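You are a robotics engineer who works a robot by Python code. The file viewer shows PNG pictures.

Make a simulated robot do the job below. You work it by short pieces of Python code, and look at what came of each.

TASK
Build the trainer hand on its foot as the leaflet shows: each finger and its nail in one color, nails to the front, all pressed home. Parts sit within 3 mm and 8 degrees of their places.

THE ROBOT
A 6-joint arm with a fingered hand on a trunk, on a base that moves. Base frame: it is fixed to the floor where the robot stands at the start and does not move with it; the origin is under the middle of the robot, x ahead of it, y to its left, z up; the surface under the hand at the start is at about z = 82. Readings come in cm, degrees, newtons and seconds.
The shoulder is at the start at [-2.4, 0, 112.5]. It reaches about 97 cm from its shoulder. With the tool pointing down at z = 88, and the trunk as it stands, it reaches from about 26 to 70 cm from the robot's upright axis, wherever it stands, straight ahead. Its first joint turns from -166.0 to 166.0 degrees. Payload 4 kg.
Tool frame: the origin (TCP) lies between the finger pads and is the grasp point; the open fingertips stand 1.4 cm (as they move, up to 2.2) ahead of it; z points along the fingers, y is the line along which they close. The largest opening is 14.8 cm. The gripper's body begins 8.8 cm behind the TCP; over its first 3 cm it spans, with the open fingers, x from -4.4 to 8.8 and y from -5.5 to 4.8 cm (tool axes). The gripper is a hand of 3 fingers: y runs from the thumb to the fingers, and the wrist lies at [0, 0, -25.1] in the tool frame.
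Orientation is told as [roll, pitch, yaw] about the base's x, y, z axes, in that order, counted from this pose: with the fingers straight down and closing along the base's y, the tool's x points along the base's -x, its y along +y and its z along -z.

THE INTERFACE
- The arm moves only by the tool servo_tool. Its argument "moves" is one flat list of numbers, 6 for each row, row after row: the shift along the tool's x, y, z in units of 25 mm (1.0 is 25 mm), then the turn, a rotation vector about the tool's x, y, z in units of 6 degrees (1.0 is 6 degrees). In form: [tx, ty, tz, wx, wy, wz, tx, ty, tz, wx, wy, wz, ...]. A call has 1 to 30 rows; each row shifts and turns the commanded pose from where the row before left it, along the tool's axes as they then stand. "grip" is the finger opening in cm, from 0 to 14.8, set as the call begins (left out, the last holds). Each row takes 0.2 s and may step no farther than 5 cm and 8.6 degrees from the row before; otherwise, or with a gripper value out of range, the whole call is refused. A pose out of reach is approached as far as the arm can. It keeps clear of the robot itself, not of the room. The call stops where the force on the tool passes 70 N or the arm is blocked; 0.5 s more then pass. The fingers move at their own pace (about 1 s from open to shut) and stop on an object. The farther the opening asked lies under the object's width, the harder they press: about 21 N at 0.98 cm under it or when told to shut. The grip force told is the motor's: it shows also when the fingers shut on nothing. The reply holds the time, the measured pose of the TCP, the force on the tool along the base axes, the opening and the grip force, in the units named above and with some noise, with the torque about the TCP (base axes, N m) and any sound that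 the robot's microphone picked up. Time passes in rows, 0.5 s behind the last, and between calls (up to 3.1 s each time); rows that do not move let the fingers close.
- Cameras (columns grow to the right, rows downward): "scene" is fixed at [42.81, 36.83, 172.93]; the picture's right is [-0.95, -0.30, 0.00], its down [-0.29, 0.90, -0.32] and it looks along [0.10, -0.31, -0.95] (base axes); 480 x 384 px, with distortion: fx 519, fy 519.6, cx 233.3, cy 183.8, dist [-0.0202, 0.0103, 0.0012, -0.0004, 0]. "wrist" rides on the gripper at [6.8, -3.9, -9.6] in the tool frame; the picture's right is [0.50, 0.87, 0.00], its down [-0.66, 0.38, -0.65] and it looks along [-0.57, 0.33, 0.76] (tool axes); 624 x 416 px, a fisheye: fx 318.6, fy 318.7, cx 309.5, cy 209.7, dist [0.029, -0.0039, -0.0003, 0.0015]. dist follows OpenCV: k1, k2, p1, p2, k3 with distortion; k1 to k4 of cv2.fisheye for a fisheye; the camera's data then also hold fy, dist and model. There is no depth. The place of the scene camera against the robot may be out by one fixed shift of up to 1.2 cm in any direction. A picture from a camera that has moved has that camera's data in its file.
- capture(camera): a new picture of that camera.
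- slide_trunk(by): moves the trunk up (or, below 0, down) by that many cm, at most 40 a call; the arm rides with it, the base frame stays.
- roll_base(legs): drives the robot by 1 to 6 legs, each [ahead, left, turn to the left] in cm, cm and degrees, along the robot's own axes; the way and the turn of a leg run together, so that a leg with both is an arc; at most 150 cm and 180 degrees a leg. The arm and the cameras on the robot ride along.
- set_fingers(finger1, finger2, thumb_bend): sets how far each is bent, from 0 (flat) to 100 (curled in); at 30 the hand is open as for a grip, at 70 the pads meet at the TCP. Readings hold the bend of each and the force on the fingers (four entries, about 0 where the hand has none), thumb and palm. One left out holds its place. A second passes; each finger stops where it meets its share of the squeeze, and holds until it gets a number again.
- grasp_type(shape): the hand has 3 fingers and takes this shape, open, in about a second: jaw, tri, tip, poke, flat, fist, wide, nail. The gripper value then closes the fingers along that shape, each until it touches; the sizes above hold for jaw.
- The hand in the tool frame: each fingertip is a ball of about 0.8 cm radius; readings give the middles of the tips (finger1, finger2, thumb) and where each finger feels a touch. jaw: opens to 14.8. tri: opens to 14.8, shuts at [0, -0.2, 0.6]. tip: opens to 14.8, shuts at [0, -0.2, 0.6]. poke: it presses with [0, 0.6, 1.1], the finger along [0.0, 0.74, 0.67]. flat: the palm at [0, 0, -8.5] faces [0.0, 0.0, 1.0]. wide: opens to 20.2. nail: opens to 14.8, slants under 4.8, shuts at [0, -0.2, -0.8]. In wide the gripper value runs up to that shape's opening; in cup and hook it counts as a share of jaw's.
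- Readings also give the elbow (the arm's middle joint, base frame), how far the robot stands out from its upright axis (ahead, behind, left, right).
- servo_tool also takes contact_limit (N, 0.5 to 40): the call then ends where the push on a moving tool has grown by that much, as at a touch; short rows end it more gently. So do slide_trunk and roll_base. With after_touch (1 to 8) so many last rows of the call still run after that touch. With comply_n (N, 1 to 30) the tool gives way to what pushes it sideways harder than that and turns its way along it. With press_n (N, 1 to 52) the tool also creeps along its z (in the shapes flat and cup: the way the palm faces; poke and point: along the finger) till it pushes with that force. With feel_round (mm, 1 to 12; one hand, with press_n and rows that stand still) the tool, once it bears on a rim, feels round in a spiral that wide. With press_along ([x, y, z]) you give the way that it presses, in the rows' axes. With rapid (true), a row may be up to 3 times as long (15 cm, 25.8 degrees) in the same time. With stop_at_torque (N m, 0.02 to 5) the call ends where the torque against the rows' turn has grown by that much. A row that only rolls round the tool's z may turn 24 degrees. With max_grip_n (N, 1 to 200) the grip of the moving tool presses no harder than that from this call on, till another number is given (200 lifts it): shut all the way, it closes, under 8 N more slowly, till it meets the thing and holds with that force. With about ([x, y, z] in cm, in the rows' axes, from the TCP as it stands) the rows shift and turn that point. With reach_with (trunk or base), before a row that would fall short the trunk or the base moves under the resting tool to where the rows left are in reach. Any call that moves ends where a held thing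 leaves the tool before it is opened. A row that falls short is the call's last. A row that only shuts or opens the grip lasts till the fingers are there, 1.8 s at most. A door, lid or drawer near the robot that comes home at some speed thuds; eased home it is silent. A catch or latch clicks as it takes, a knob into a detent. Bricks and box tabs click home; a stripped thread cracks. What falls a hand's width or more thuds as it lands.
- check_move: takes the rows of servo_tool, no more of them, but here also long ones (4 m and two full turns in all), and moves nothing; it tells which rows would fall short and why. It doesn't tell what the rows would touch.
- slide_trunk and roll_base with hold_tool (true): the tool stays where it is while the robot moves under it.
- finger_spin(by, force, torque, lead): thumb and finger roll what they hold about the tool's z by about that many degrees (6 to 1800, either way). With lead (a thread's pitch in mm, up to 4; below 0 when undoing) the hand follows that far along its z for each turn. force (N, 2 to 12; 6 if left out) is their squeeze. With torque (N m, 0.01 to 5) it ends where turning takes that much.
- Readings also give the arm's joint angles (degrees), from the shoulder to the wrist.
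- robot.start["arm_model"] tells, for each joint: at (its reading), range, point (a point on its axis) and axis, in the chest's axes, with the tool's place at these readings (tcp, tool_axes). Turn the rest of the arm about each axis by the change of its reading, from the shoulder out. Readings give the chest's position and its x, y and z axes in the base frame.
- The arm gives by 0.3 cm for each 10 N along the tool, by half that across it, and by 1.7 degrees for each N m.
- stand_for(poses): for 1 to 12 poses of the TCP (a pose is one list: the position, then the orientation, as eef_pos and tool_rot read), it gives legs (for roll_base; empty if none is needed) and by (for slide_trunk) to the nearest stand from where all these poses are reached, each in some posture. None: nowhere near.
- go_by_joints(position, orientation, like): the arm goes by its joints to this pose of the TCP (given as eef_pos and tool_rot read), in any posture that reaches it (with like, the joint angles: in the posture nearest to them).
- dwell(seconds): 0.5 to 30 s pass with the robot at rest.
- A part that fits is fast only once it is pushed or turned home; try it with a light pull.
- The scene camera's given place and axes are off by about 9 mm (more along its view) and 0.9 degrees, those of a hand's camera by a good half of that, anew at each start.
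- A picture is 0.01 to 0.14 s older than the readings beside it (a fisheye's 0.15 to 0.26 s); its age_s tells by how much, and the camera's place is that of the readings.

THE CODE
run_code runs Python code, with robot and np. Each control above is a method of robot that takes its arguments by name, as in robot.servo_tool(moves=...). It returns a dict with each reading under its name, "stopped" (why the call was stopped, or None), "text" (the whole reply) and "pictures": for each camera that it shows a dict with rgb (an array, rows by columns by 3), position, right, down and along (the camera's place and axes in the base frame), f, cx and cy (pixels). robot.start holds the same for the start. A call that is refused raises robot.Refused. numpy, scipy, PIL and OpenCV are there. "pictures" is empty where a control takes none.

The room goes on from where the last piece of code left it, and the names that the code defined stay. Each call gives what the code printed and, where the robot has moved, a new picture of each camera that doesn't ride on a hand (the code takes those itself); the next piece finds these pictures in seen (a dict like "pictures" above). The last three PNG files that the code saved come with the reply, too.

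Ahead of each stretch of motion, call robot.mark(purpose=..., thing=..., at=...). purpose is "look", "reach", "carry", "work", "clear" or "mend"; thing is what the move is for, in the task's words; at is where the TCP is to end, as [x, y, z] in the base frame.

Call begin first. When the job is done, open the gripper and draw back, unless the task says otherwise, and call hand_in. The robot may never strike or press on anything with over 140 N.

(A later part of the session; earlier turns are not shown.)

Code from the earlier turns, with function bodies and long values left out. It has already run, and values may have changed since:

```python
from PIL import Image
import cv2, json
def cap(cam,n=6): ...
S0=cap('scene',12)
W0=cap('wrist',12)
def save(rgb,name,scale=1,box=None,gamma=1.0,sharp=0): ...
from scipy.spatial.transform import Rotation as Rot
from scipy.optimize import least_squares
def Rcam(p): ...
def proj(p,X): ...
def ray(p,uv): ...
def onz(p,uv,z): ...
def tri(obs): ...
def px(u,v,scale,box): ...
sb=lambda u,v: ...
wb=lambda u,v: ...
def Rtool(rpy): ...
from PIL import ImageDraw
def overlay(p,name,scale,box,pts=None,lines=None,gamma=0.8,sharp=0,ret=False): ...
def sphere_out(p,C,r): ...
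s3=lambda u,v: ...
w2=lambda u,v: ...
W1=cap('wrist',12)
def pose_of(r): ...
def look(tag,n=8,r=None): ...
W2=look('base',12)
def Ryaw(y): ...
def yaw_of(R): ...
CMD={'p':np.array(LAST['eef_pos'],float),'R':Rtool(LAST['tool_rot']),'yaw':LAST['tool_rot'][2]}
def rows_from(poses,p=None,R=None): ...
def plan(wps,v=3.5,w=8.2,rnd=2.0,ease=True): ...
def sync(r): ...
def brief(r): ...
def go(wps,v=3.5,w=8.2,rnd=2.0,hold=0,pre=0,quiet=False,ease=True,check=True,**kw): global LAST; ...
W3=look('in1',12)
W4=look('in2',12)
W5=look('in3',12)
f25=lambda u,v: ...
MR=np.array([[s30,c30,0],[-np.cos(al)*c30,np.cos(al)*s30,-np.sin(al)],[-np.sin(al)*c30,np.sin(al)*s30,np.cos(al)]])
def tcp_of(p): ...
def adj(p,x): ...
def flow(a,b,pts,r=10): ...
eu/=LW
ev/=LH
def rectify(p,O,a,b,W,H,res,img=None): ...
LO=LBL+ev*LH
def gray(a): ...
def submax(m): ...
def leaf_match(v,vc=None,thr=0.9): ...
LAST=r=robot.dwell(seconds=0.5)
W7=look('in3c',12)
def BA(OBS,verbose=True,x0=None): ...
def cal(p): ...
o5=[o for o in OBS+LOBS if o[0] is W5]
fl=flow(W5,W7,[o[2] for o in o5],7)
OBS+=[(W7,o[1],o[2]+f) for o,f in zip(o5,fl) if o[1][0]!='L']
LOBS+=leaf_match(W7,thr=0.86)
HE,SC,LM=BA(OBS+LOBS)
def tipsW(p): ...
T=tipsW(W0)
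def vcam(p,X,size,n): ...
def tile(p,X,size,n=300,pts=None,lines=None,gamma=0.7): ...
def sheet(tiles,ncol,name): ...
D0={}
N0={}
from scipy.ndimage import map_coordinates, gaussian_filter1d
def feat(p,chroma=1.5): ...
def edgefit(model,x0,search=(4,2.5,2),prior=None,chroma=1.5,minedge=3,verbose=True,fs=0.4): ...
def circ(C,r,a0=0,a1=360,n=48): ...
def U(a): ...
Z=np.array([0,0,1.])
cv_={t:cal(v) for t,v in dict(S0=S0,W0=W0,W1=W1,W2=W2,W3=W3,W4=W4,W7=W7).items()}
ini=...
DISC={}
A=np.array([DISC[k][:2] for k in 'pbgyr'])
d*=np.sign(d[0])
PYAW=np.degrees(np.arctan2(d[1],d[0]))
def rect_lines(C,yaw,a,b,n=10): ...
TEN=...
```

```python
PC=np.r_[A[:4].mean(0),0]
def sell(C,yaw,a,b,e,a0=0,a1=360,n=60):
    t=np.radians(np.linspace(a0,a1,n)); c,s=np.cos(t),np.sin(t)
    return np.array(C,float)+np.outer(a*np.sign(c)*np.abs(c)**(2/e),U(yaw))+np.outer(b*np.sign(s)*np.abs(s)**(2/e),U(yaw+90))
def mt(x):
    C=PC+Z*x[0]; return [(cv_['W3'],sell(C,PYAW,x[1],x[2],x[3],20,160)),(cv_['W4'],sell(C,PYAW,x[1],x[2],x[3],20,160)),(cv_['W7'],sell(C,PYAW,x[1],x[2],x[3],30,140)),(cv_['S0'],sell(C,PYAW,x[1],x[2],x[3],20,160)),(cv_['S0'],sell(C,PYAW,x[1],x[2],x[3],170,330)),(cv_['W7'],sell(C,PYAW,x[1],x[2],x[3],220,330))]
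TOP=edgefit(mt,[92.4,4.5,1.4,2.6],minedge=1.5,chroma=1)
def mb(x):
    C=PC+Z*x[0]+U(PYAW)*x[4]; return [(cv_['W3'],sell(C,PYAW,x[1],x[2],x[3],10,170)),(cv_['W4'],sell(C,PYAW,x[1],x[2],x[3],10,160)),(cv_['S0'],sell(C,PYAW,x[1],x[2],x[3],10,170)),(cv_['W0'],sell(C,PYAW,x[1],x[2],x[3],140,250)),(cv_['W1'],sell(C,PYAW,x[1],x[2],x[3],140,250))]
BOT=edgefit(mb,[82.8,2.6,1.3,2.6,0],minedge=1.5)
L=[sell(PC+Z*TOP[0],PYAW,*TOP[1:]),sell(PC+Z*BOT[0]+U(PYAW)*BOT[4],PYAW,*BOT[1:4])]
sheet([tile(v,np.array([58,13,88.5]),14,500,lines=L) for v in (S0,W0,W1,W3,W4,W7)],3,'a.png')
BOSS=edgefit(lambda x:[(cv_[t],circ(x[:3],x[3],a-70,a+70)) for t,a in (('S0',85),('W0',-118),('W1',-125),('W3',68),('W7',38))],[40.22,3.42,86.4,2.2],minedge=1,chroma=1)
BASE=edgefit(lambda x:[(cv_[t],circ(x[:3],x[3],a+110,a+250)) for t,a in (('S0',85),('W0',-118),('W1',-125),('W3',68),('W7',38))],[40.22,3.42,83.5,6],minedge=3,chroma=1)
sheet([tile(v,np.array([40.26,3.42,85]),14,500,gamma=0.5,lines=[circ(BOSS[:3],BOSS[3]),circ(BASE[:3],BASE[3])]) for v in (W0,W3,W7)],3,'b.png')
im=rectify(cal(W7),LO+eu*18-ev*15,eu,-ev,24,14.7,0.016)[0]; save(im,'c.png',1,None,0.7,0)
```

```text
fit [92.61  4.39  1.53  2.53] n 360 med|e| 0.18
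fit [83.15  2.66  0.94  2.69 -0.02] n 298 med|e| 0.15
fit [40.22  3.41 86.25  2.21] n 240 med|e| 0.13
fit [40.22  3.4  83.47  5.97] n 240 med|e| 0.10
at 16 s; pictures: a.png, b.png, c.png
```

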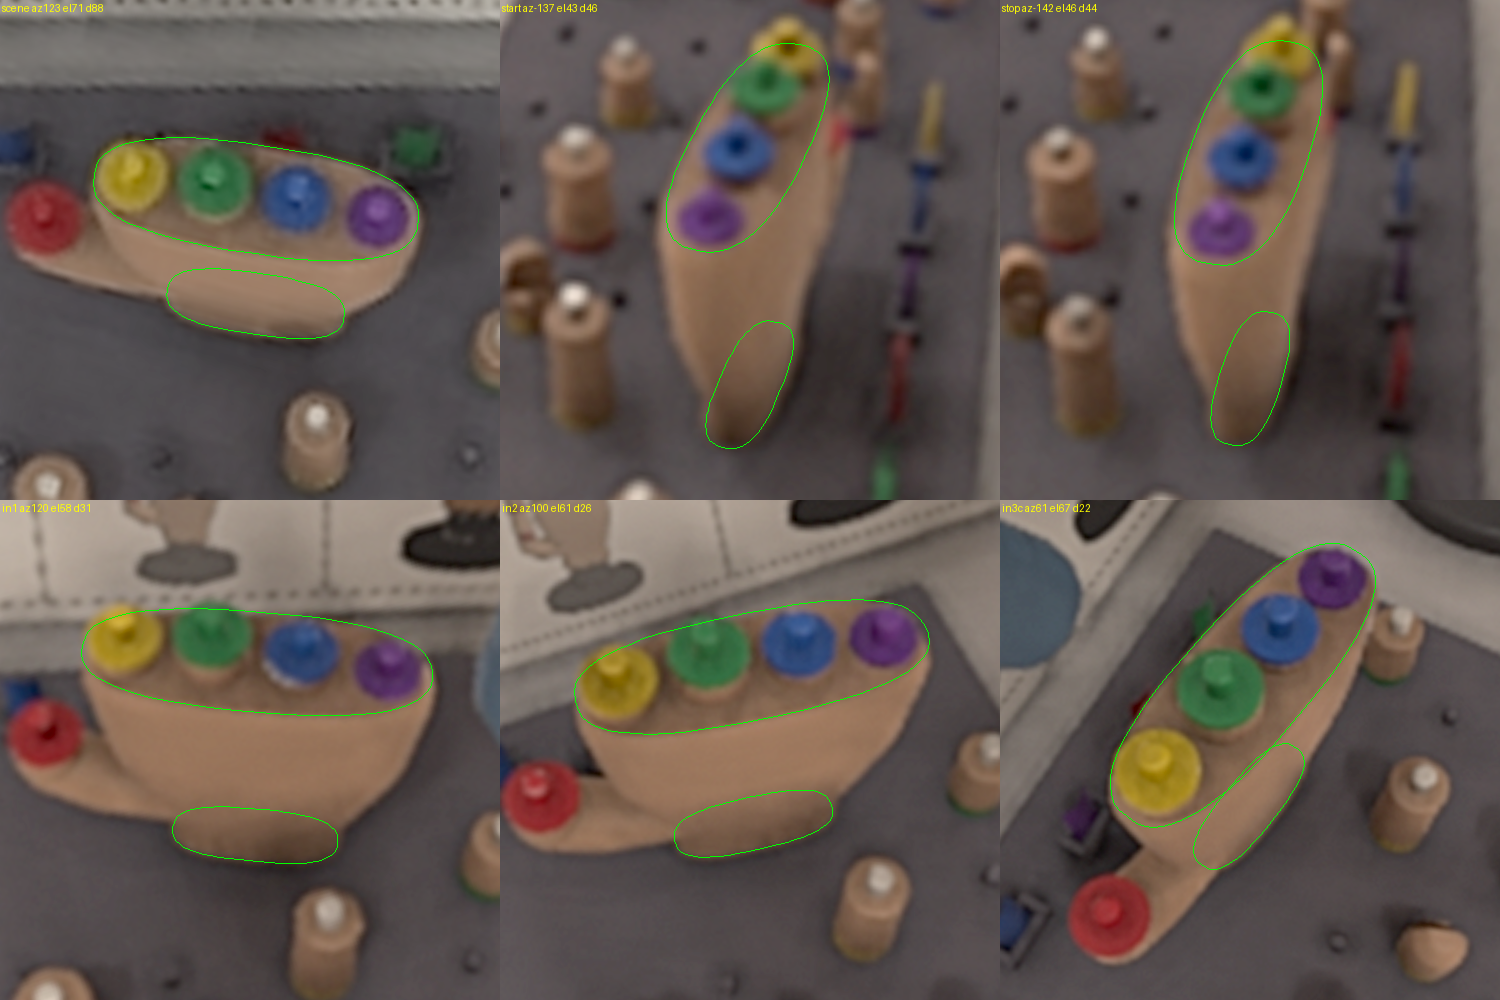

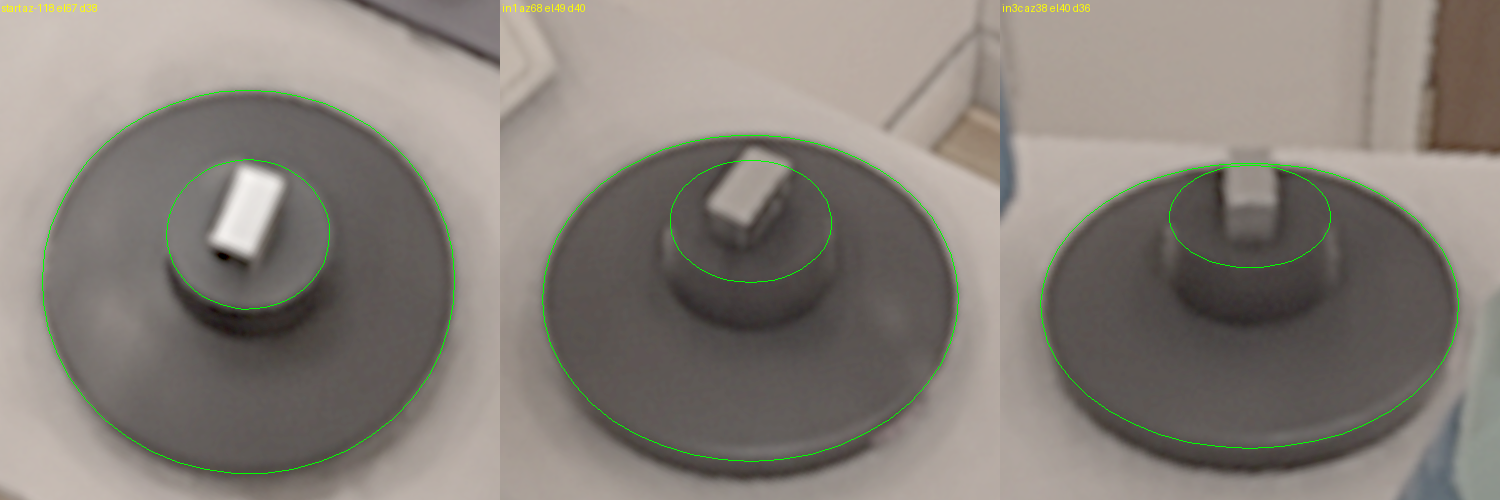

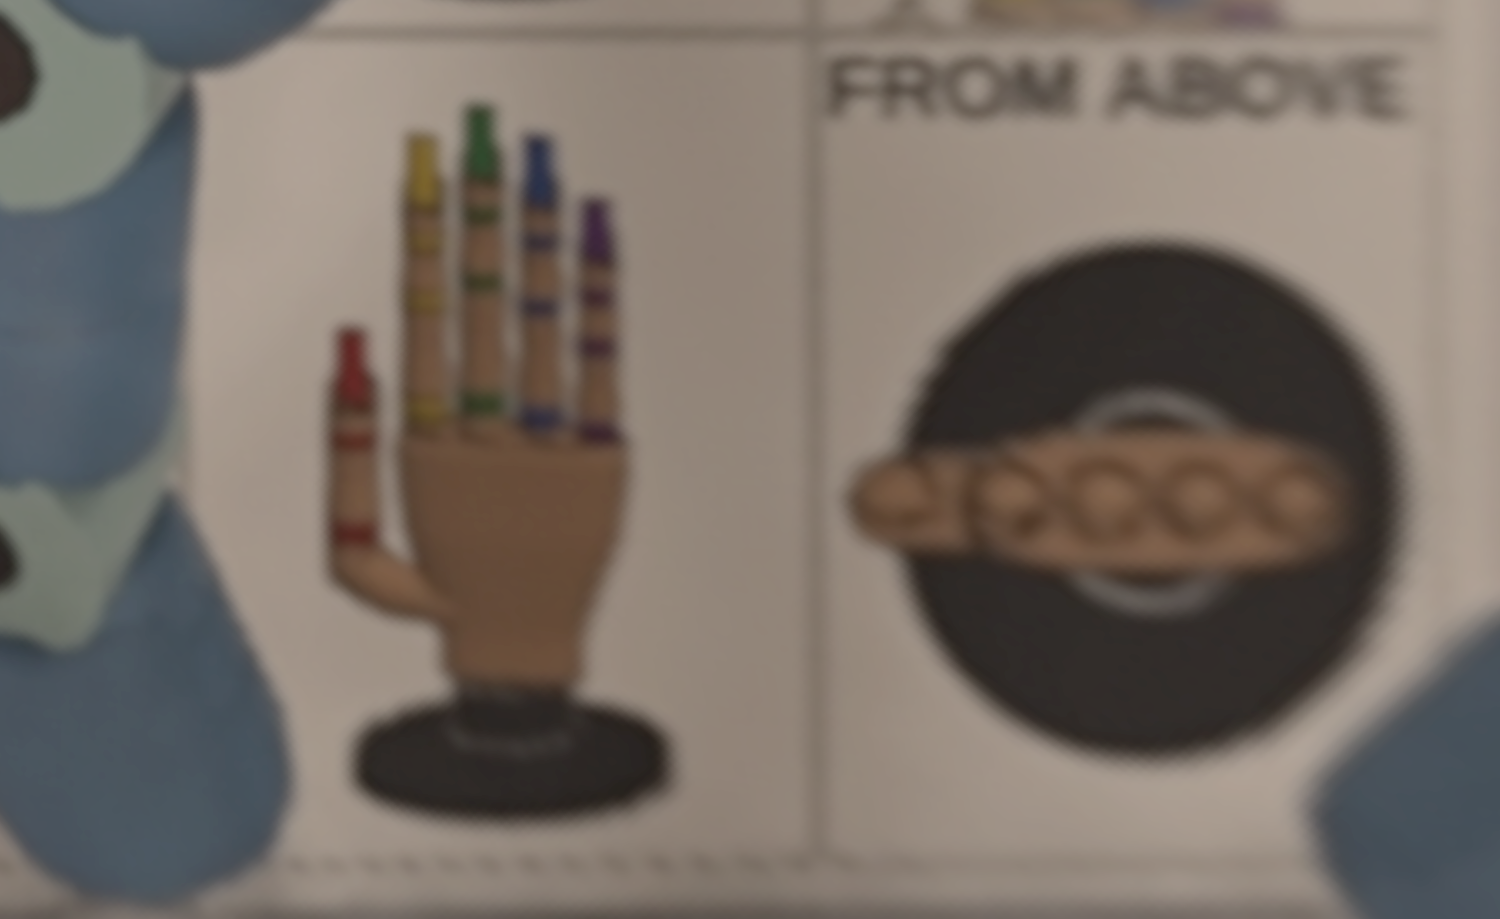

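```python
def actual(resync=True):
    p=robot.capture(camera='wrist')['pictures']['wrist']; P,R=tcp_of(p)
    if resync:
        y=yaw_of(R)[2]; CMD['p'],CMD['R']=P,R; CMD['yaw']=y+360*round((CMD['yaw']-y)/360)
    return P,R
def show_pose(resync=False):
    P,R=actual(resync); print('tcp',P,yaw_of(R)); return P,R
actual()
G=PC-0.67*U(PYAW+90)+Z*91.6
robot.mark(purpose='reach',thing='palm',at=G.tolist())
r=go([(G+Z*3.5,PYAW-180),(G,PYAW-180)],v=2.2,grip=6.3,hold=2)
print('target',G,PYAW-180); show_pose()
W8=look('palm_pre',10)
overlay(cal(W8),'a.png',2.5,(0,0,624,416),tipsW(W8),[circ(x[:3],x[3]) for x in DISC.values()]+L)
```

```text
{'stopped': None, 'clock': 17.1, 'eef_pos': [58.01, 12.25, 91.52], 'tool_rot': [0.0, -0.1, -155.7], 'contact_force': [-0.5, 0.0, -0.3], 'ft_torque': [0.01, 0.04, -0.01], 'opening': 6.15, 'grasp_force': 0.1, 'bend': [53.0, 53.0, 53.0], 'finger forces': [0.0, 0.1, 0.1, 0.0, 0.1, 0.0], 'fingertips': [[3.42, 1.86, 0.63], [-3.32, 1.91, 0.57], [0.04, -3.9, 0.59]], 'joint angles': [28.8, 30.0, 0.0, 102.6, 5.3, 40.9, 28.9]}
   > mean force: [0.17, -0.42, -0.38]
   > joints allow a turn about the tool's z of: [140.0, -200.0]
target [58.18 12.24 91.6 ] -155.69341044196395
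tcp [58.07 12.2  91.43] [  -0.03   -0.14 -155.67]
at 17 s; pictures: scene, a.png
```

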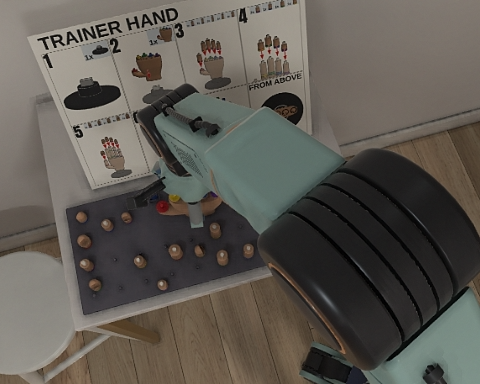

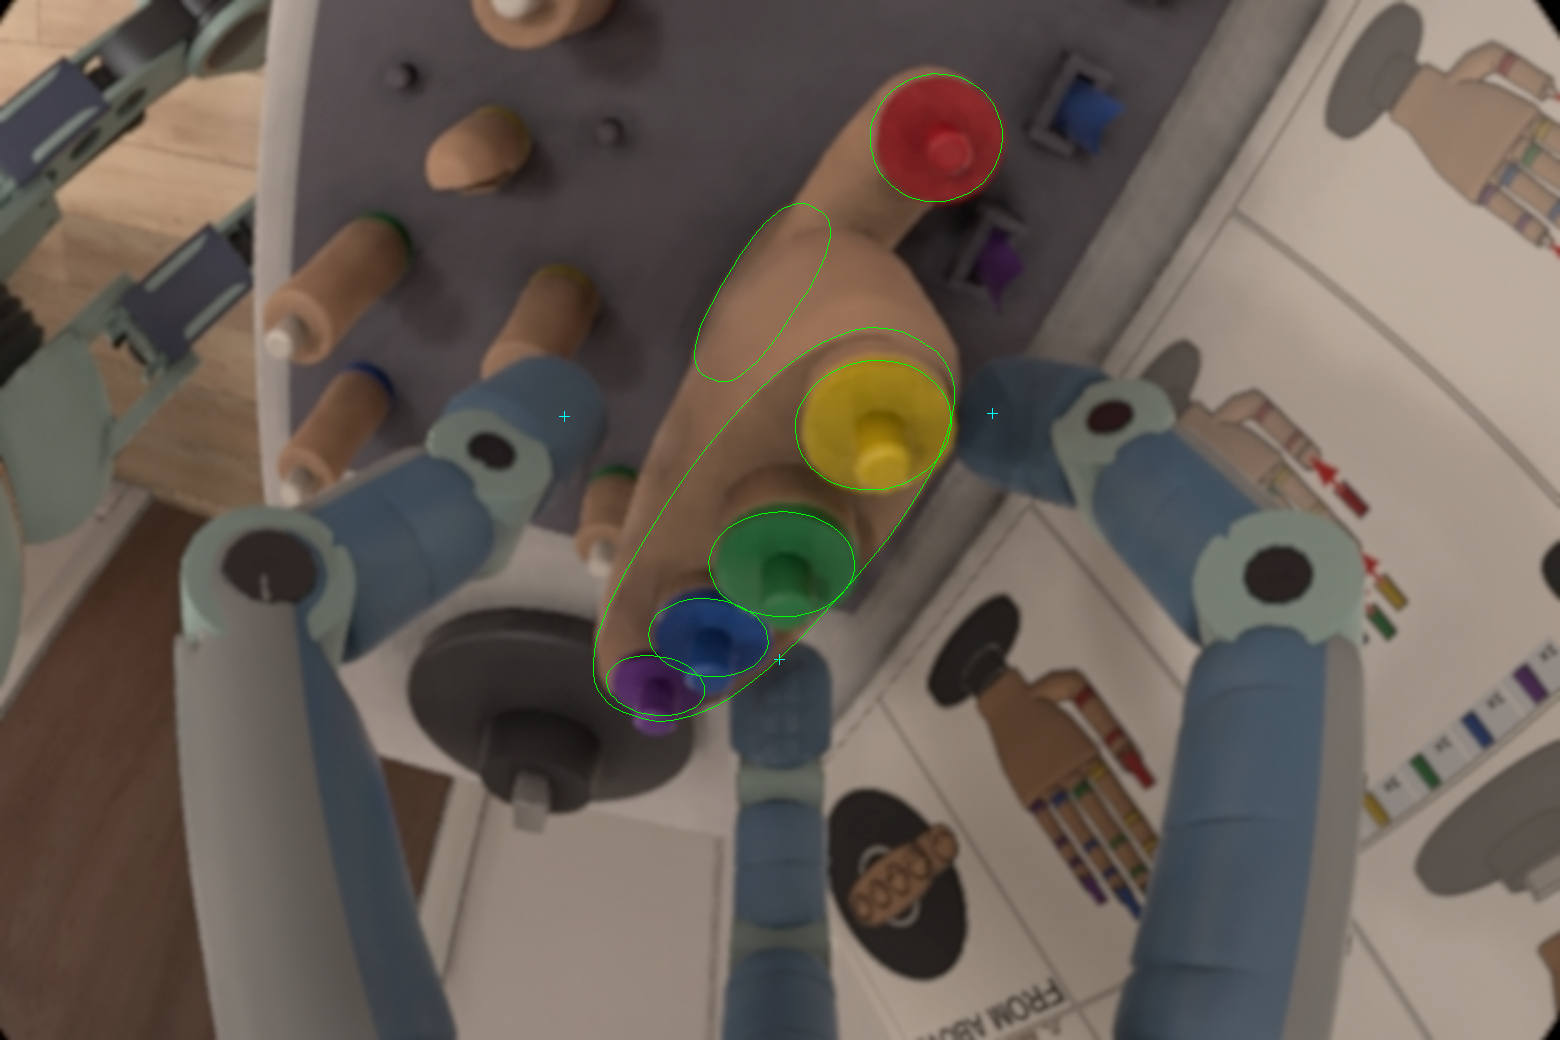

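```python
def still(n=1,quiet=False,**kw):
    global LAST
    LAST=r=robot.servo_tool(moves=[0.]*6*n,**kw)
    if r['stopped']: sync(r)
    if not quiet: brief(r)
    return r
r=still(1,grip=0,max_grip_n=20)
show_pose()
W9=look('palm_grip',10)
def palm_model(x,v,keys='rygbp'):
    """x: centre xyz (z = offset from mat pose), yaw, tilt about u, tilt about n"""
    Rm=Rot.from_euler('z',x[3],degrees=True).as_matrix()@Rot.from_euler('xy',x[4:6],degrees=True).as_matrix()
    return [(v,(circ([PU[k],0,DISC[k][2]-91],DISC[k][3],*ARC.get(k,(0,360))))@Rm.T+[x[0],x[1],91+x[2]]) for k in keys]
PU=dict(p=-3.3,b=-1.1,g=1.1,y=3.3,r=6.03); ARC={}
for v in (W8,W9):
    c=cal(v); x=edgefit(lambda x:palm_model(x,c),[PC[0],PC[1],0,PYAW,0,0],chroma=2.5,search=(6,3,2),prior=lambda x:x[4:6]/3)
overlay(cal(W9),'a.png',2.5,(0,0,624,416),tipsW(W9),[m[1] for m in palm_model(x,c)])
```

```text
{'stopped': None, 'clock': 18.4, 'eef_pos': [58.01, 12.25, 91.51], 'tool_rot': [0.0, -0.1, -155.7], 'contact_force': [0.1, -0.1, -0.2], 'ft_torque': [0.0, 0.0, 0.0], 'opening': 3.81, 'grasp_force': 20.6, 'bend': [63.0, 63.0, 60.0], 'finger forces': [7.8, 7.6, 0.0, 0.0, 14.9, 0.1], 'fingertips': [[1.7, 1.37, 0.53], [-1.8, 1.37, 0.3], [0.02, -2.67, 0.64]], 'joint angles': [28.8, 30.0, 0.0, 102.6, 5.3, 40.9, 28.9]}
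   > mean force: [0.11, -0.15, 0.08]
   > touch: [[1.69, 0.82, 0.49], [-1.74, 0.81, 0.39], [-0.05, -2.26, 0.56]]
   > joints allow a turn about the tool's z of: [140.0, -200.0]
tcp [58.07 12.2  91.42] [  -0.03   -0.14 -155.67]
fit [57.92 12.81  0.01 24.03  0.31  0.12] n 235 med|e| 0.41
fit [57.9  12.81  0.03 24.5   0.38  0.09] n 238 med|e| 0.41
at 18 s; pictures: scene, a.png
```

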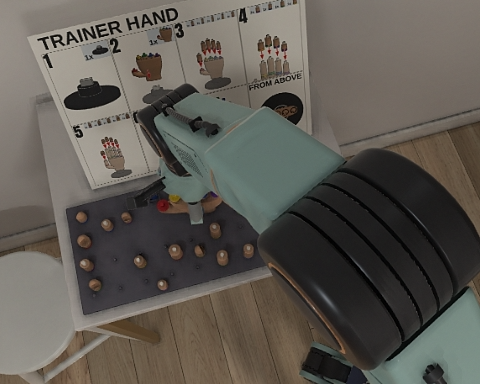

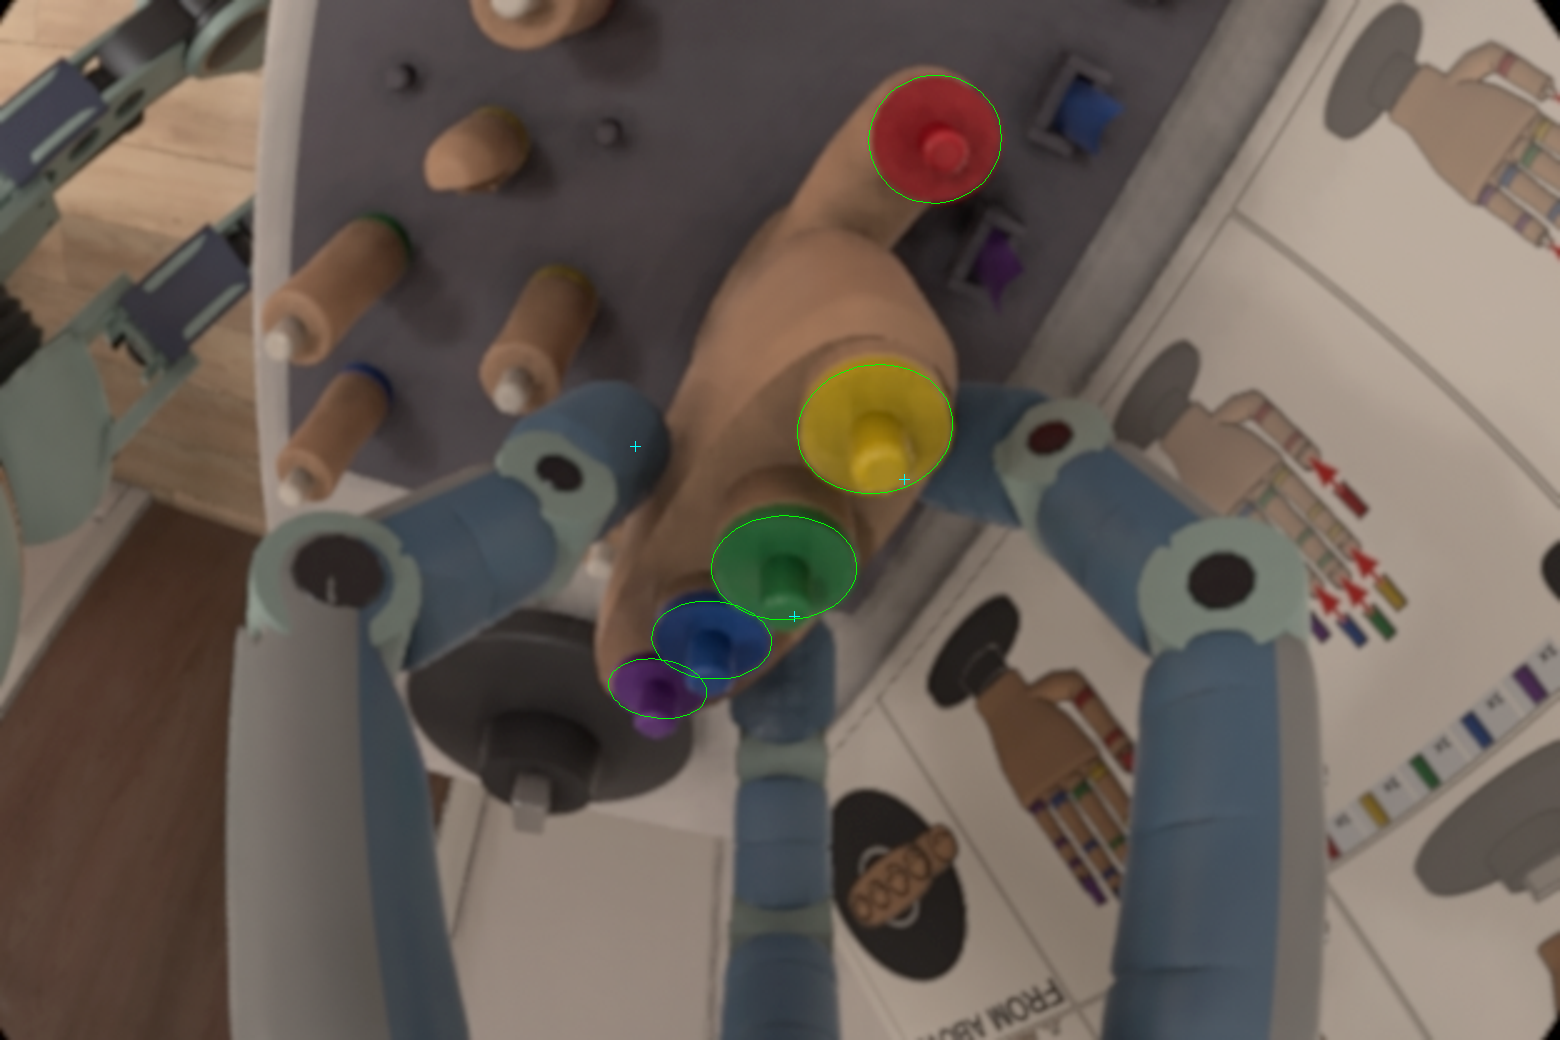

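```python
P,R=actual(); P0_palm=P.copy()
off=R.T@(np.array([57.9,12.82,82.8])-P); print('palm bottom in tool',off)
FY=40.3; FC=np.array([40.22,3.41,0]); ty=FY-180
Tg=FC+Z*88.5-Ryaw(ty)@off
robot.mark(purpose='carry',thing='palm',at=(Tg-Z*2.25).tolist())
r=go([(P+Z*2.5,CMD['yaw'])],v=0.9,contact_limit=15)
if not r['stopped'] and r['opening']>3:
    r=go([(P+Z*6.8,CMD['yaw']),(Tg+Z*1.2,ty),(Tg,ty)],v=2.8,hold=2)
print('target',Tg); P,R=show_pose()
W10=look('palm_hover',10); c=cal(W10)
x=edgefit(lambda x:palm_model(x,c),[FC[0],FC[1],5.7,FY,0,0],chroma=2.5,search=(6,3,2),prior=lambda x:x[4:6]/3)
overlay(c,'a.png',2.5,(0,0,624,416),tipsW(W10),[m[1] for m in palm_model(x,c)]+[circ(BOSS[:3],BOSS[3]),circ(BASE[:3],BASE[3])]+rect_lines(TEN[:3],*TEN[3:])+[sell(FC+Z*(BOT[0]+5.7),FY,*BOT[1:4])])
```

```text
palm bottom in tool [ 0.12 -0.63  8.62]
{'stopped': None, 'clock': 19.9, 'eef_pos': [58.16, 12.12, 94.14], 'tool_rot': [0.0, -0.1, -155.7], 'contact_force': [0.1, 0.1, -1.2], 'ft_torque': [0.03, -0.02, 0.0], 'opening': 3.62, 'grasp_force': 20.3, 'bend': [65.0, 65.0, 59.0], 'finger forces': [14.6, 12.1, 0.1, 0.0, 26.4, 0.0], 'fingertips': [[1.4, 1.2, 0.26], [-1.49, 1.29, 0.28], [0.03, -2.77, 0.54]], 'joint angles': [29.0, 27.5, 0.0, 102.0, 5.0, 44.0, 29.1]}
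   > touch: [[1.33, 0.67, 0.49], [-1.4, 0.77, 0.49], [-0.02, -2.4, 0.59]]
   > joints allow a turn about the tool's z of: [140.0, -200.0]
{'stopped': None, 'clock': 22.8, 'eef_pos': [40.56, 2.85, 97.31], 'tool_rot': [0.2, 0.1, -139.9], 'contact_force': [-1.0, 0.0, -0.7], 'ft_torque': [-0.06, 0.0, -0.02], 'opening': 3.68, 'grasp_force': 20.4, 'bend': [66.0, 65.0, 59.0], 'finger forces': [14.2, 12.8, 0.0, 0.0, 26.9, 0.1], 'fingertips': [[1.4, 1.2, 0.26], [-1.55, 1.06, 0.19], [0.08, -2.96, 0.58]], 'joint angles': [52.8, 18.8, 0.0, 114.1, 9.1, 42.7, -13.4]}
   > mean force: [0.28, -0.13, -1.2]
   > touch: [[1.39, 0.66, 0.46], [-1.47, 0.55, 0.54], [0.02, -2.37, 0.67]]
   > joints allow a turn about the tool's z of: [180.0, -160.0]
target [40.53  2.85 97.12]
tcp [40.74  2.79 97.22] [   0.08    0.09 -139.88]
fit [40.18  3.46  5.97 38.   -3.22  0.26] n 236 med|e| 0.50
at 23 s; pictures: scene, a.png
```

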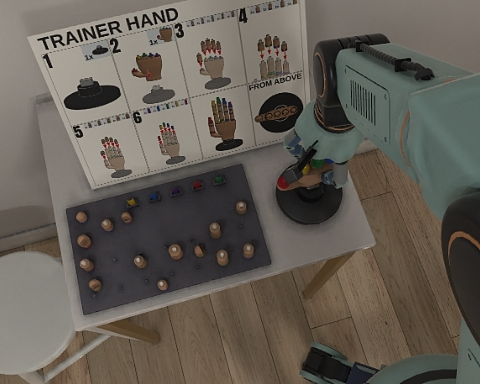

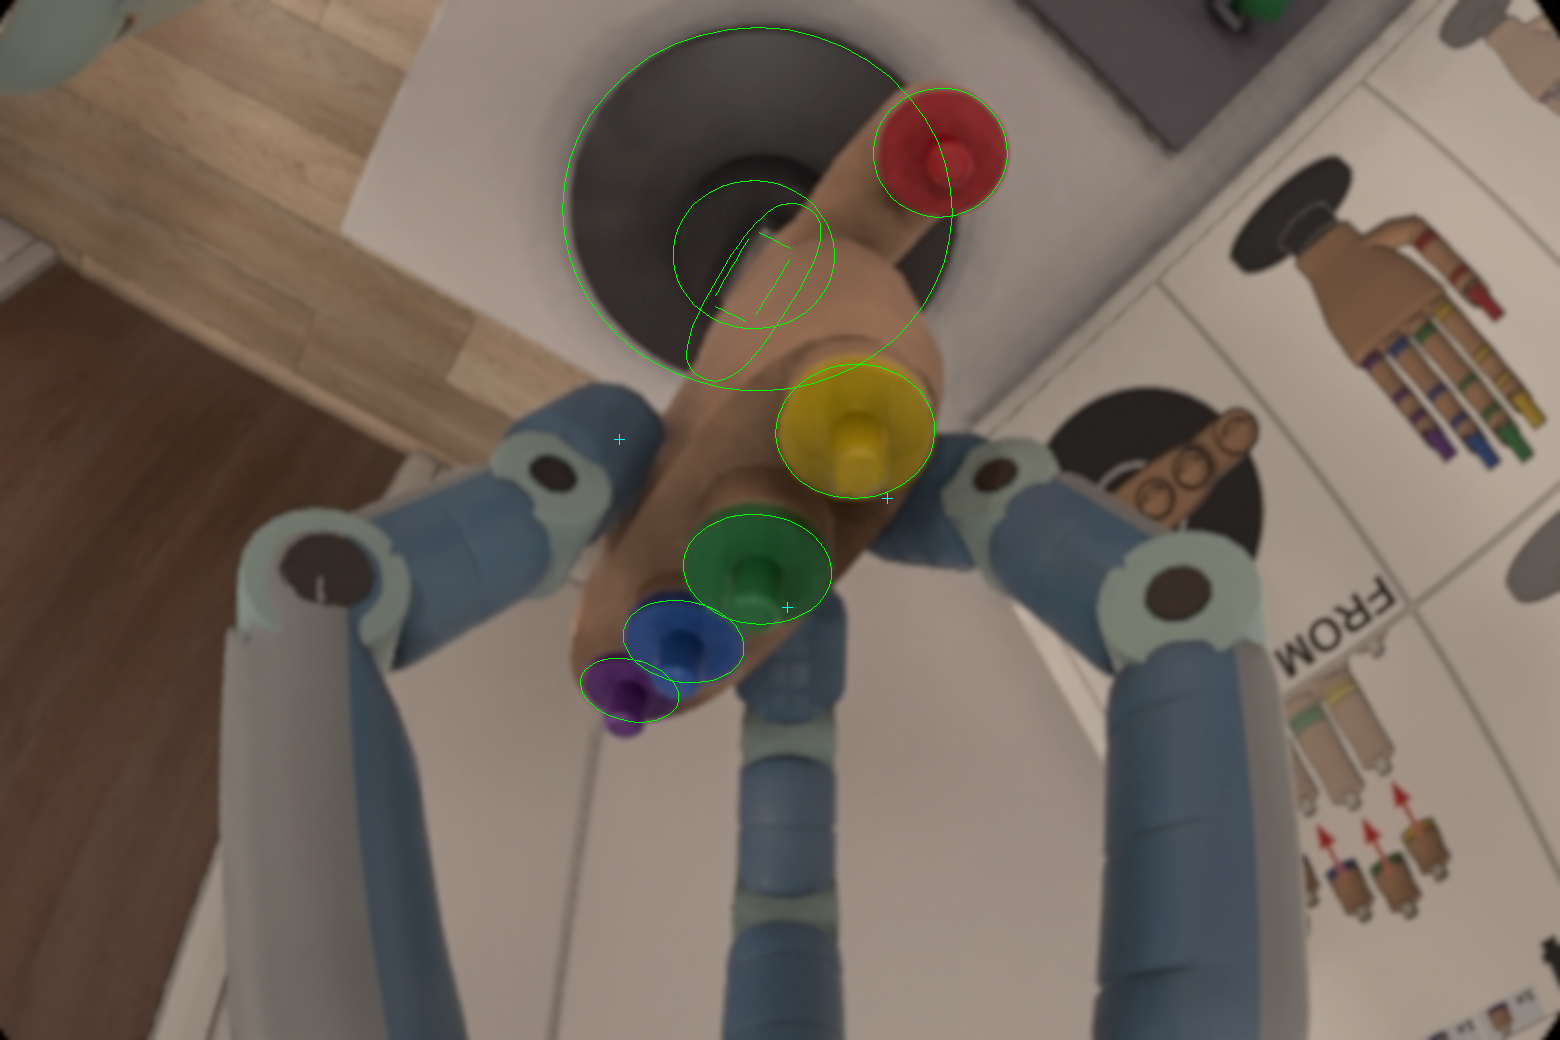

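```python
def palm_model2(x,v):
    Rm=Rot.from_euler('z',x[3],degrees=True).as_matrix()@Rot.from_euler('xy',x[4:6],degrees=True).as_matrix()
    T=lambda L:L@Rm.T+[x[0],x[1],91+x[2]]
    o=[(v,T(circ([PU[k],0,DISC[k][2]-91],DISC[k][3]+0.0,*a))) for k,a in (('r',(0,360)),('y',(-110,150)),('g',(-110,160)),('b',(-20,170)),('p',(0,170)))]
    o+=[(v,T(sell([0,0,TOP[0]-91],0,*TOP[1:],a0,a1,30))) for a0,a1 in ((10,130),(-100,-45))]
    return o
fits=[]
for v,x0 in ((W8,[PC[0],PC[1],0,PYAW,0,0]),(W9,[PC[0],PC[1],0,PYAW,0,0]),(W10,x)):
    c=cal(v); fits.append(edgefit(lambda x:palm_model2(x,c),x0,chroma=2.,search=(3,2,2),minedge=2))
b=edgefit(lambda x:[(c,circ([x[0],x[1],BASE[2]],BASE[3],150,190,15)),(c,circ([x[0],x[1],BASE[2]-0.0],BASE[3],105,150,15)),(c,circ([x[0],x[1],BASE[2]],BASE[3],-40,-15,10))],BASE[:2],chroma=1)
b2=edgefit(lambda x:[(c,circ([x[0],x[1],x[2]],BASE[3],10,110,30))],[40.2,3.4,82.3],chroma=1,prior=lambda x:(x[:2]-b)*20)
S3=cap('scene',8)
Lp=[m[1] for m in palm_model2(fits[2],c)]
overlay(c,'a.png',4,(200,0,420,310),None,Lp+[circ([b[0],b[1],BASE[2]],BASE[3]),circ([b[0],b[1],BOSS[2]],BOSS[3])]+rect_lines([b[0],b[1],TEN[2]],*TEN[3:]),gamma=0.6,sharp=1)
overlay(cal(S3),'b.png',10,(265,130,355,235),None,Lp+[circ(BASE[:3],BASE[3])],gamma=0.6)
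```

```text
fit [57.94 12.83 -0.03 23.89 -0.27  0.74] n 296 med|e| 0.71
fit [57.93 12.81  0.03 24.77 -0.44  0.91] n 298 med|e| 0.68
fit [40.21  3.46  5.94 38.25 -4.03  0.89] n 292 med|e| 0.63
fit [40.47  3.4 ] n 40 med|e| 0.12
fit [40.46  3.4  82.99] n 29 med|e| 0.07
at 23 s; pictures: a.png, b.png
```

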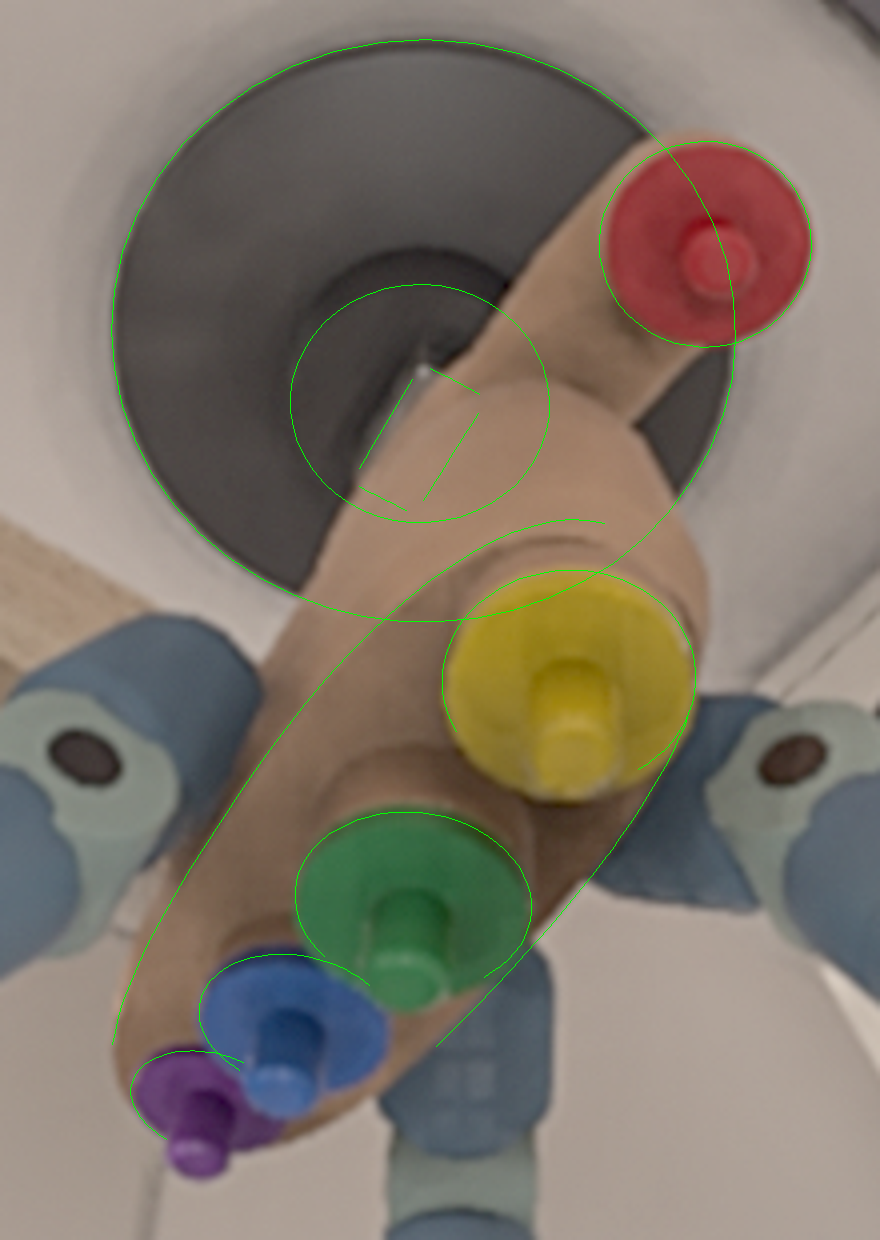

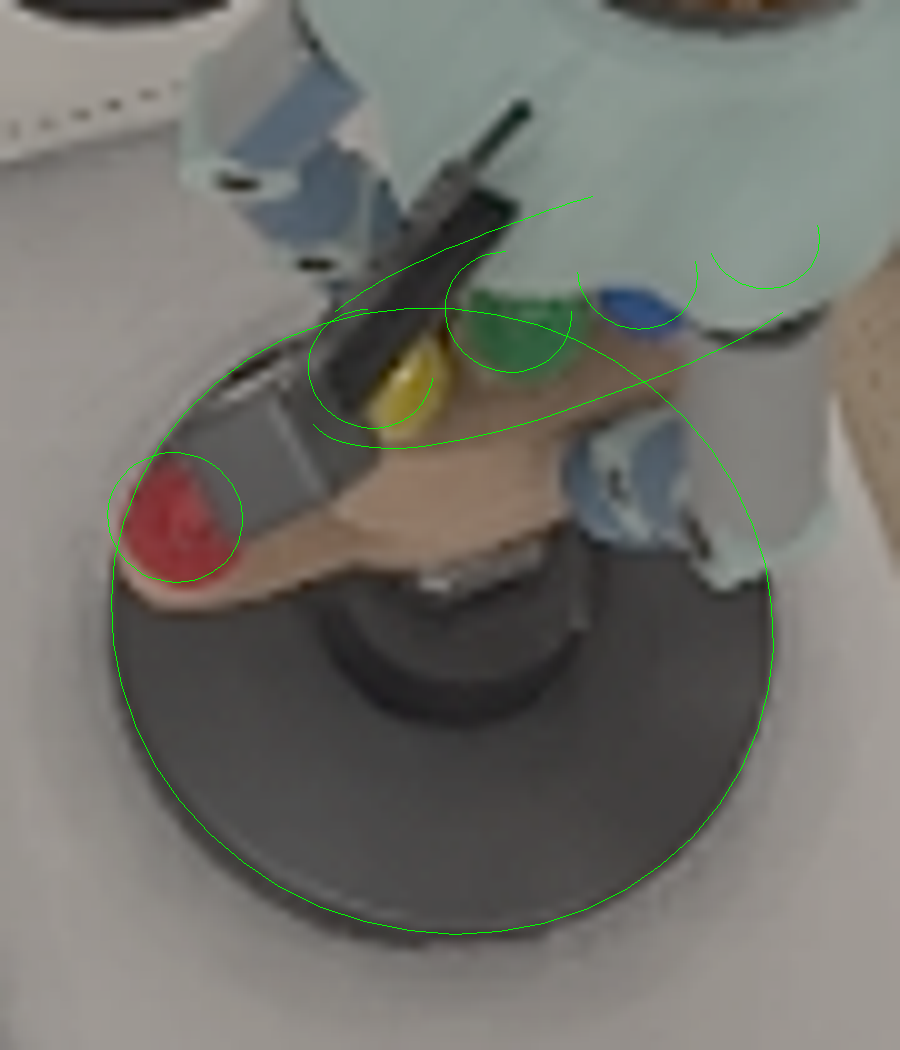

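```python
def goR(targets,v=1.0,w=5,hold=0,quiet=False,**kw):
    """targets: list of (P,R); straight segments"""
    global LAST
    poses=[]; p,R=CMD['p'],CMD['R']
    for t in targets:
        q,Q=t[0],t[1]; vv=t[2] if len(t)>2 else v
        rv=Rot.from_matrix(R.T@Q).as_rotvec(); n=int(max(1,np.ceil(np.linalg.norm(q-p)/vv),np.ceil(np.degrees(np.linalg.norm(rv))/w)))
        poses+=[(p+(q-p)*k/n,R@Rot.from_rotvec(rv*k/n).as_matrix()) for k in range(1,n+1)]; p,R=q,Q
    poses+=[poses[-1]]*hold
    LAST=r=robot.servo_tool(moves=rows_from(poses),**kw)
    CMD['p'],CMD['R']=p.copy(),R.copy(); yy=yaw_of(R)[2]; CMD['yaw']=yy+360*round((CMD['yaw']-yy)/360)
    if r['stopped']: sync(r)
    if not quiet: brief(r)
    return r
Rz=lambda a:Rot.from_euler('z',a,degrees=True).as_matrix()
P,R=actual()
Rp=Rz(38.1)@Rot.from_euler('xy',[-3.6,0.1],degrees=True).as_matrix(); Op=np.array([40.19,3.46,96.95])
dR=Rz(FY)@Rp.T; Rd=dR@R
def tool_for(z): return np.array([40.46,3.40,z])+dR@(P-Op)
print(tool_for(96.5),yaw_of(Rd))
r=goR([(tool_for(96.5),Rd,0.3),(tool_for(94.2),Rd,0.35)],w=2,contact_limit=6)
show_pose()
```

```text
[41.05  2.74 96.71] [  -3.51    0.31 -137.7 ]
{'stopped': "stopped in row 10: the force on the tool changed by as much as was asked; the commanded pose now lies on the row's line, as far along as the tool got", 'clock': 25.7, 'eef_pos': [41.04, 2.72, 94.44], 'tool_rot': [-3.3, 0.1, -137.8], 'contact_force': [0.6, -1.7, 0.1], 'ft_torque': [0.04, -0.04, -0.05], 'opening': 3.65, 'grasp_force': 20.2, 'bend': [66.0, 65.0, 59.0], 'finger forces': [15.7, 12.5, 0.0, 0.0, 26.7, 0.0], 'fingertips': [[1.41, 1.21, 0.39], [-1.55, 1.06, 0.19], [0.08, -2.96, 0.58]], 'joint angles': [51.8, 23.7, 0.0, 111.7, 8.1, 43.4, -14.1]}
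   > touch: [[1.35, 0.73, 0.46], [-1.62, 0.61, 0.48], [0.06, -2.41, 0.64]]
   > joints allow a turn about the tool's z of: [180.0, -150.0]
   > heard: snap
   > stopped in row 10: the force on the tool changed by as much as was asked; the commanded pose now lies on the row's line, as far along as the tool got
tcp [40.89  2.82 94.47] [  -3.28    0.08 -137.85]
at 26 s; pictures: scene
```

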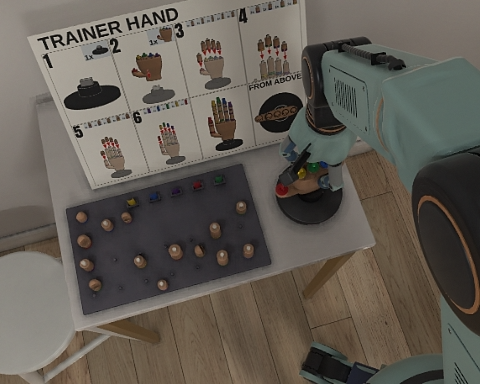

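```python
robot.mark(purpose='work',thing='palm',at=[41.0,2.75,94.2])
r=goR([(CMD['p']-Z*0.6,CMD['R'],0.2)],contact_limit=12)
r=still(2)
W11=look('palm_pressed',8); c=cal(W11); show_pose()
x=edgefit(lambda x:palm_model(x,c),[FC[0],FC[1],3.2,FY,0,0],chroma=2.5,search=(6,3,2),prior=lambda x:x[4:6]/3)
overlay(c,'a.png',2.5,(0,0,624,416),tipsW(W11),[m[1] for m in palm_model(x,c)]+[circ(BASE[:3],BASE[3])])
```

```text
{'stopped': "stopped in row 3: the force on the tool changed by as much as was asked; the commanded pose now lies on the row's line, as far along as the tool got", 'clock': 27.1, 'eef_pos': [41.01, 2.69, 94.41], 'tool_rot': [-3.3, 0.1, -137.8], 'contact_force': [2.8, 0.7, 1.5], 'ft_torque': [0.08, -0.03, -0.04], 'opening': 3.72, 'grasp_force': 19.9, 'bend': [65.0, 65.0, 59.0], 'finger forces': [15.8, 12.9, 0.0, 0.0, 27.0, 0.0], 'fingertips': [[1.41, 1.21, 0.39], [-1.55, 1.06, 0.19], [0.08, -2.96, 0.58]], 'joint angles': [51.9, 23.8, 0.0, 111.7, 8.2, 43.4, -14.3]}
   > touch: [[1.34, 0.7, 0.57], [-1.54, 0.62, 0.45], [0.04, -2.36, 0.52]]
   > joints allow a turn about the tool's z of: [180.0, -150.0]
   > stopped in row 3: the force on the tool changed by as much as was asked; the commanded pose now lies on the row's line, as far along as the tool got
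{'stopped': None, 'clock': 27.5, 'eef_pos': [40.99, 2.7, 94.42], 'tool_rot': [-3.2, 0.1, -137.9], 'contact_force': [5.0, -0.5, 0.4], 'ft_torque': [0.02, -0.1, -0.05], 'opening': 3.7, 'grasp_force': 20.0, 'bend': [65.0, 65.0, 59.0], 'finger forces': [16.4, 13.5, 0.1, 0.0, 25.8, 0.0], 'fingertips': [[1.41, 1.21, 0.39], [-1.55, 1.06, 0.19], [0.08, -2.96, 0.58]], 'joint angles': [52.0, 23.6, 0.0, 111.9, 8.3, 43.2, -14.4]}
   > mean force: [4.26, -0.15, 0.91]
   > touch: [[1.34, 0.68, 0.6], [-1.48, 0.61, 0.5], [0.03, -2.4, 0.54]]
   > joints allow a turn about the tool's z of: [180.0, -150.0]
tcp [40.82  2.72 94.54] [  -3.06    0.13 -137.96]
fit [40.3   3.36  3.4  40.12 -0.42 -0.17] n 238 med|e| 0.51
at 28 s; pictures: scene, a.png
```

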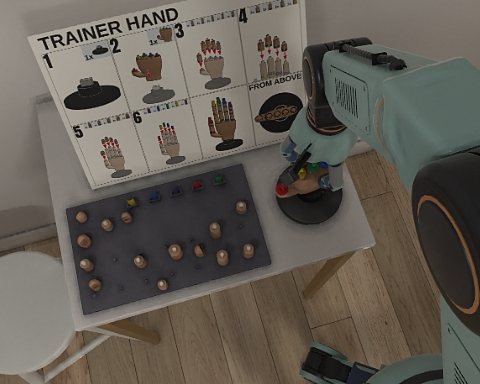

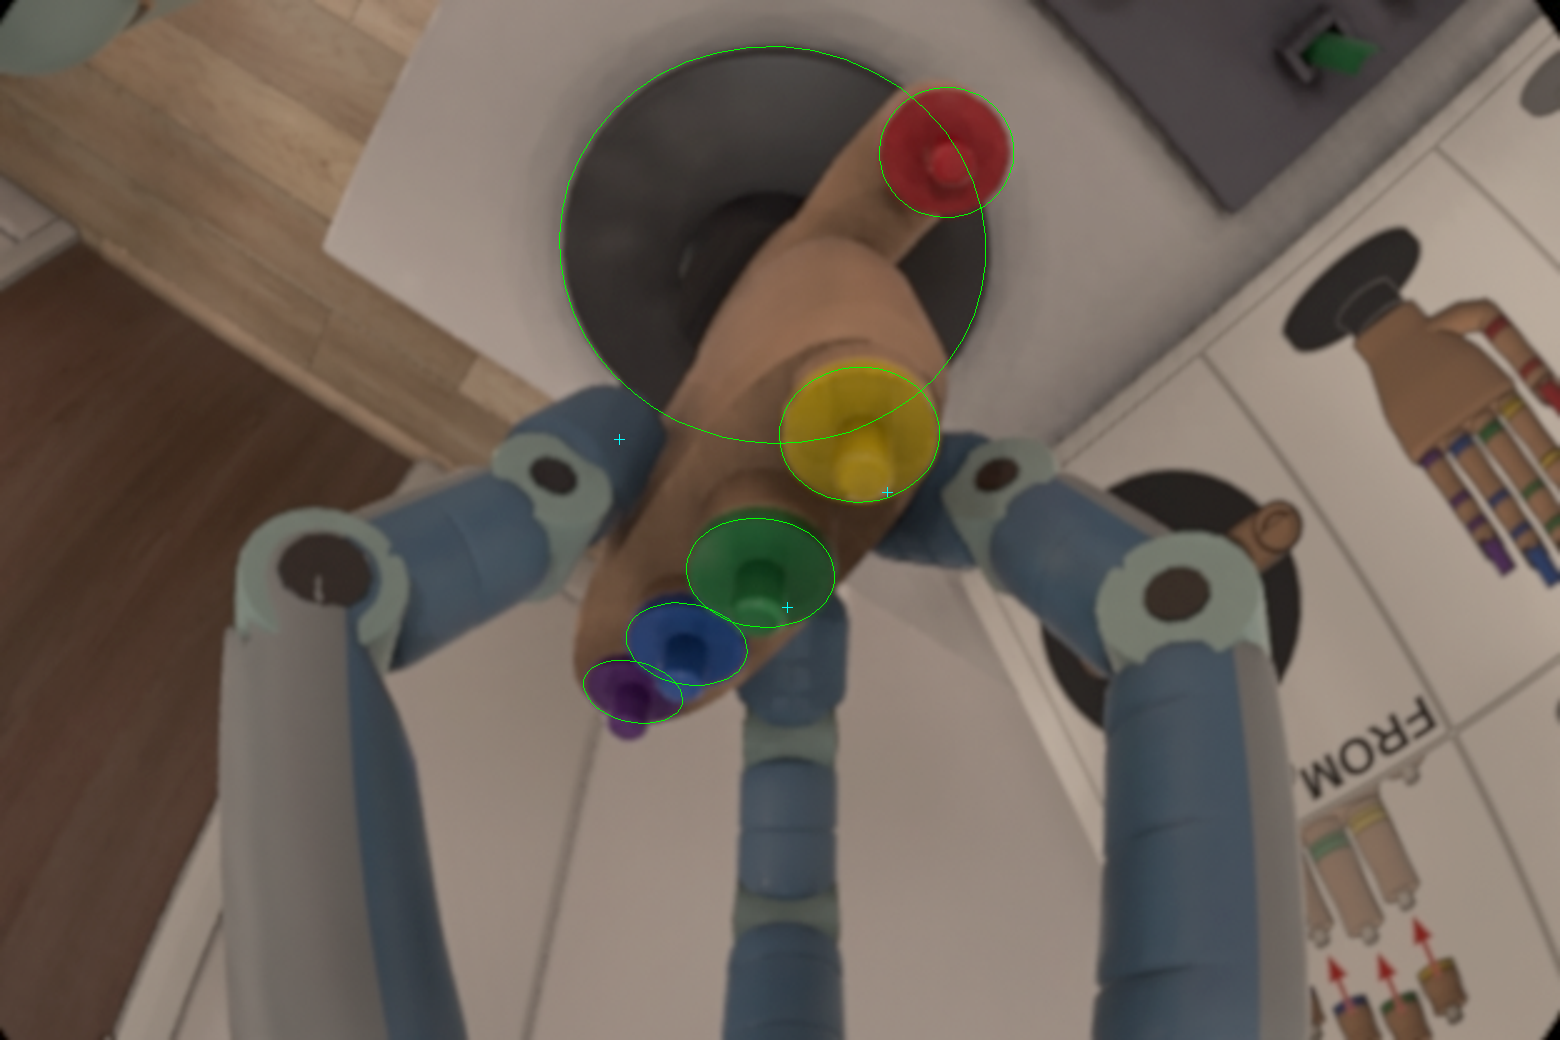

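```python
r=goR([(CMD['p']+Z*0.16,CMD['R'],0.06)],hold=2,contact_limit=4)
show_pose()
```

```text
{'stopped': "stopped in row 4: the force on the tool changed by as much as was asked; the commanded pose now lies on the row's line, as far along as the tool got", 'clock': 28.9, 'eef_pos': [41.02, 2.7, 94.43], 'tool_rot': [-3.2, 0.1, -137.8], 'contact_force': [1.1, -1.3, -0.5], 'ft_torque': [0.03, -0.05, -0.01], 'opening': 3.7, 'grasp_force': 20.1, 'bend': [65.0, 65.0, 59.0], 'finger forces': [15.4, 12.5, 0.0, 0.0, 26.8, 0.0], 'fingertips': [[1.41, 1.21, 0.39], [-1.55, 1.06, 0.19], [0.08, -2.96, 0.58]], 'joint angles': [51.8, 23.7, 0.0, 111.8, 8.1, 43.3, -14.2]}
   > touch: [[1.35, 0.69, 0.55], [-1.56, 0.62, 0.46], [-0.05, -2.38, 0.48]]
   > joints allow a turn about the tool's z of: [180.0, -150.0]
   > stopped in row 4: the force on the tool changed by as much as was asked; the commanded pose now lies on the row's line, as far along as the tool got
tcp [40.86  2.72 94.55] [  -3.12    0.06 -137.93]
at 29 s; pictures: scene
```

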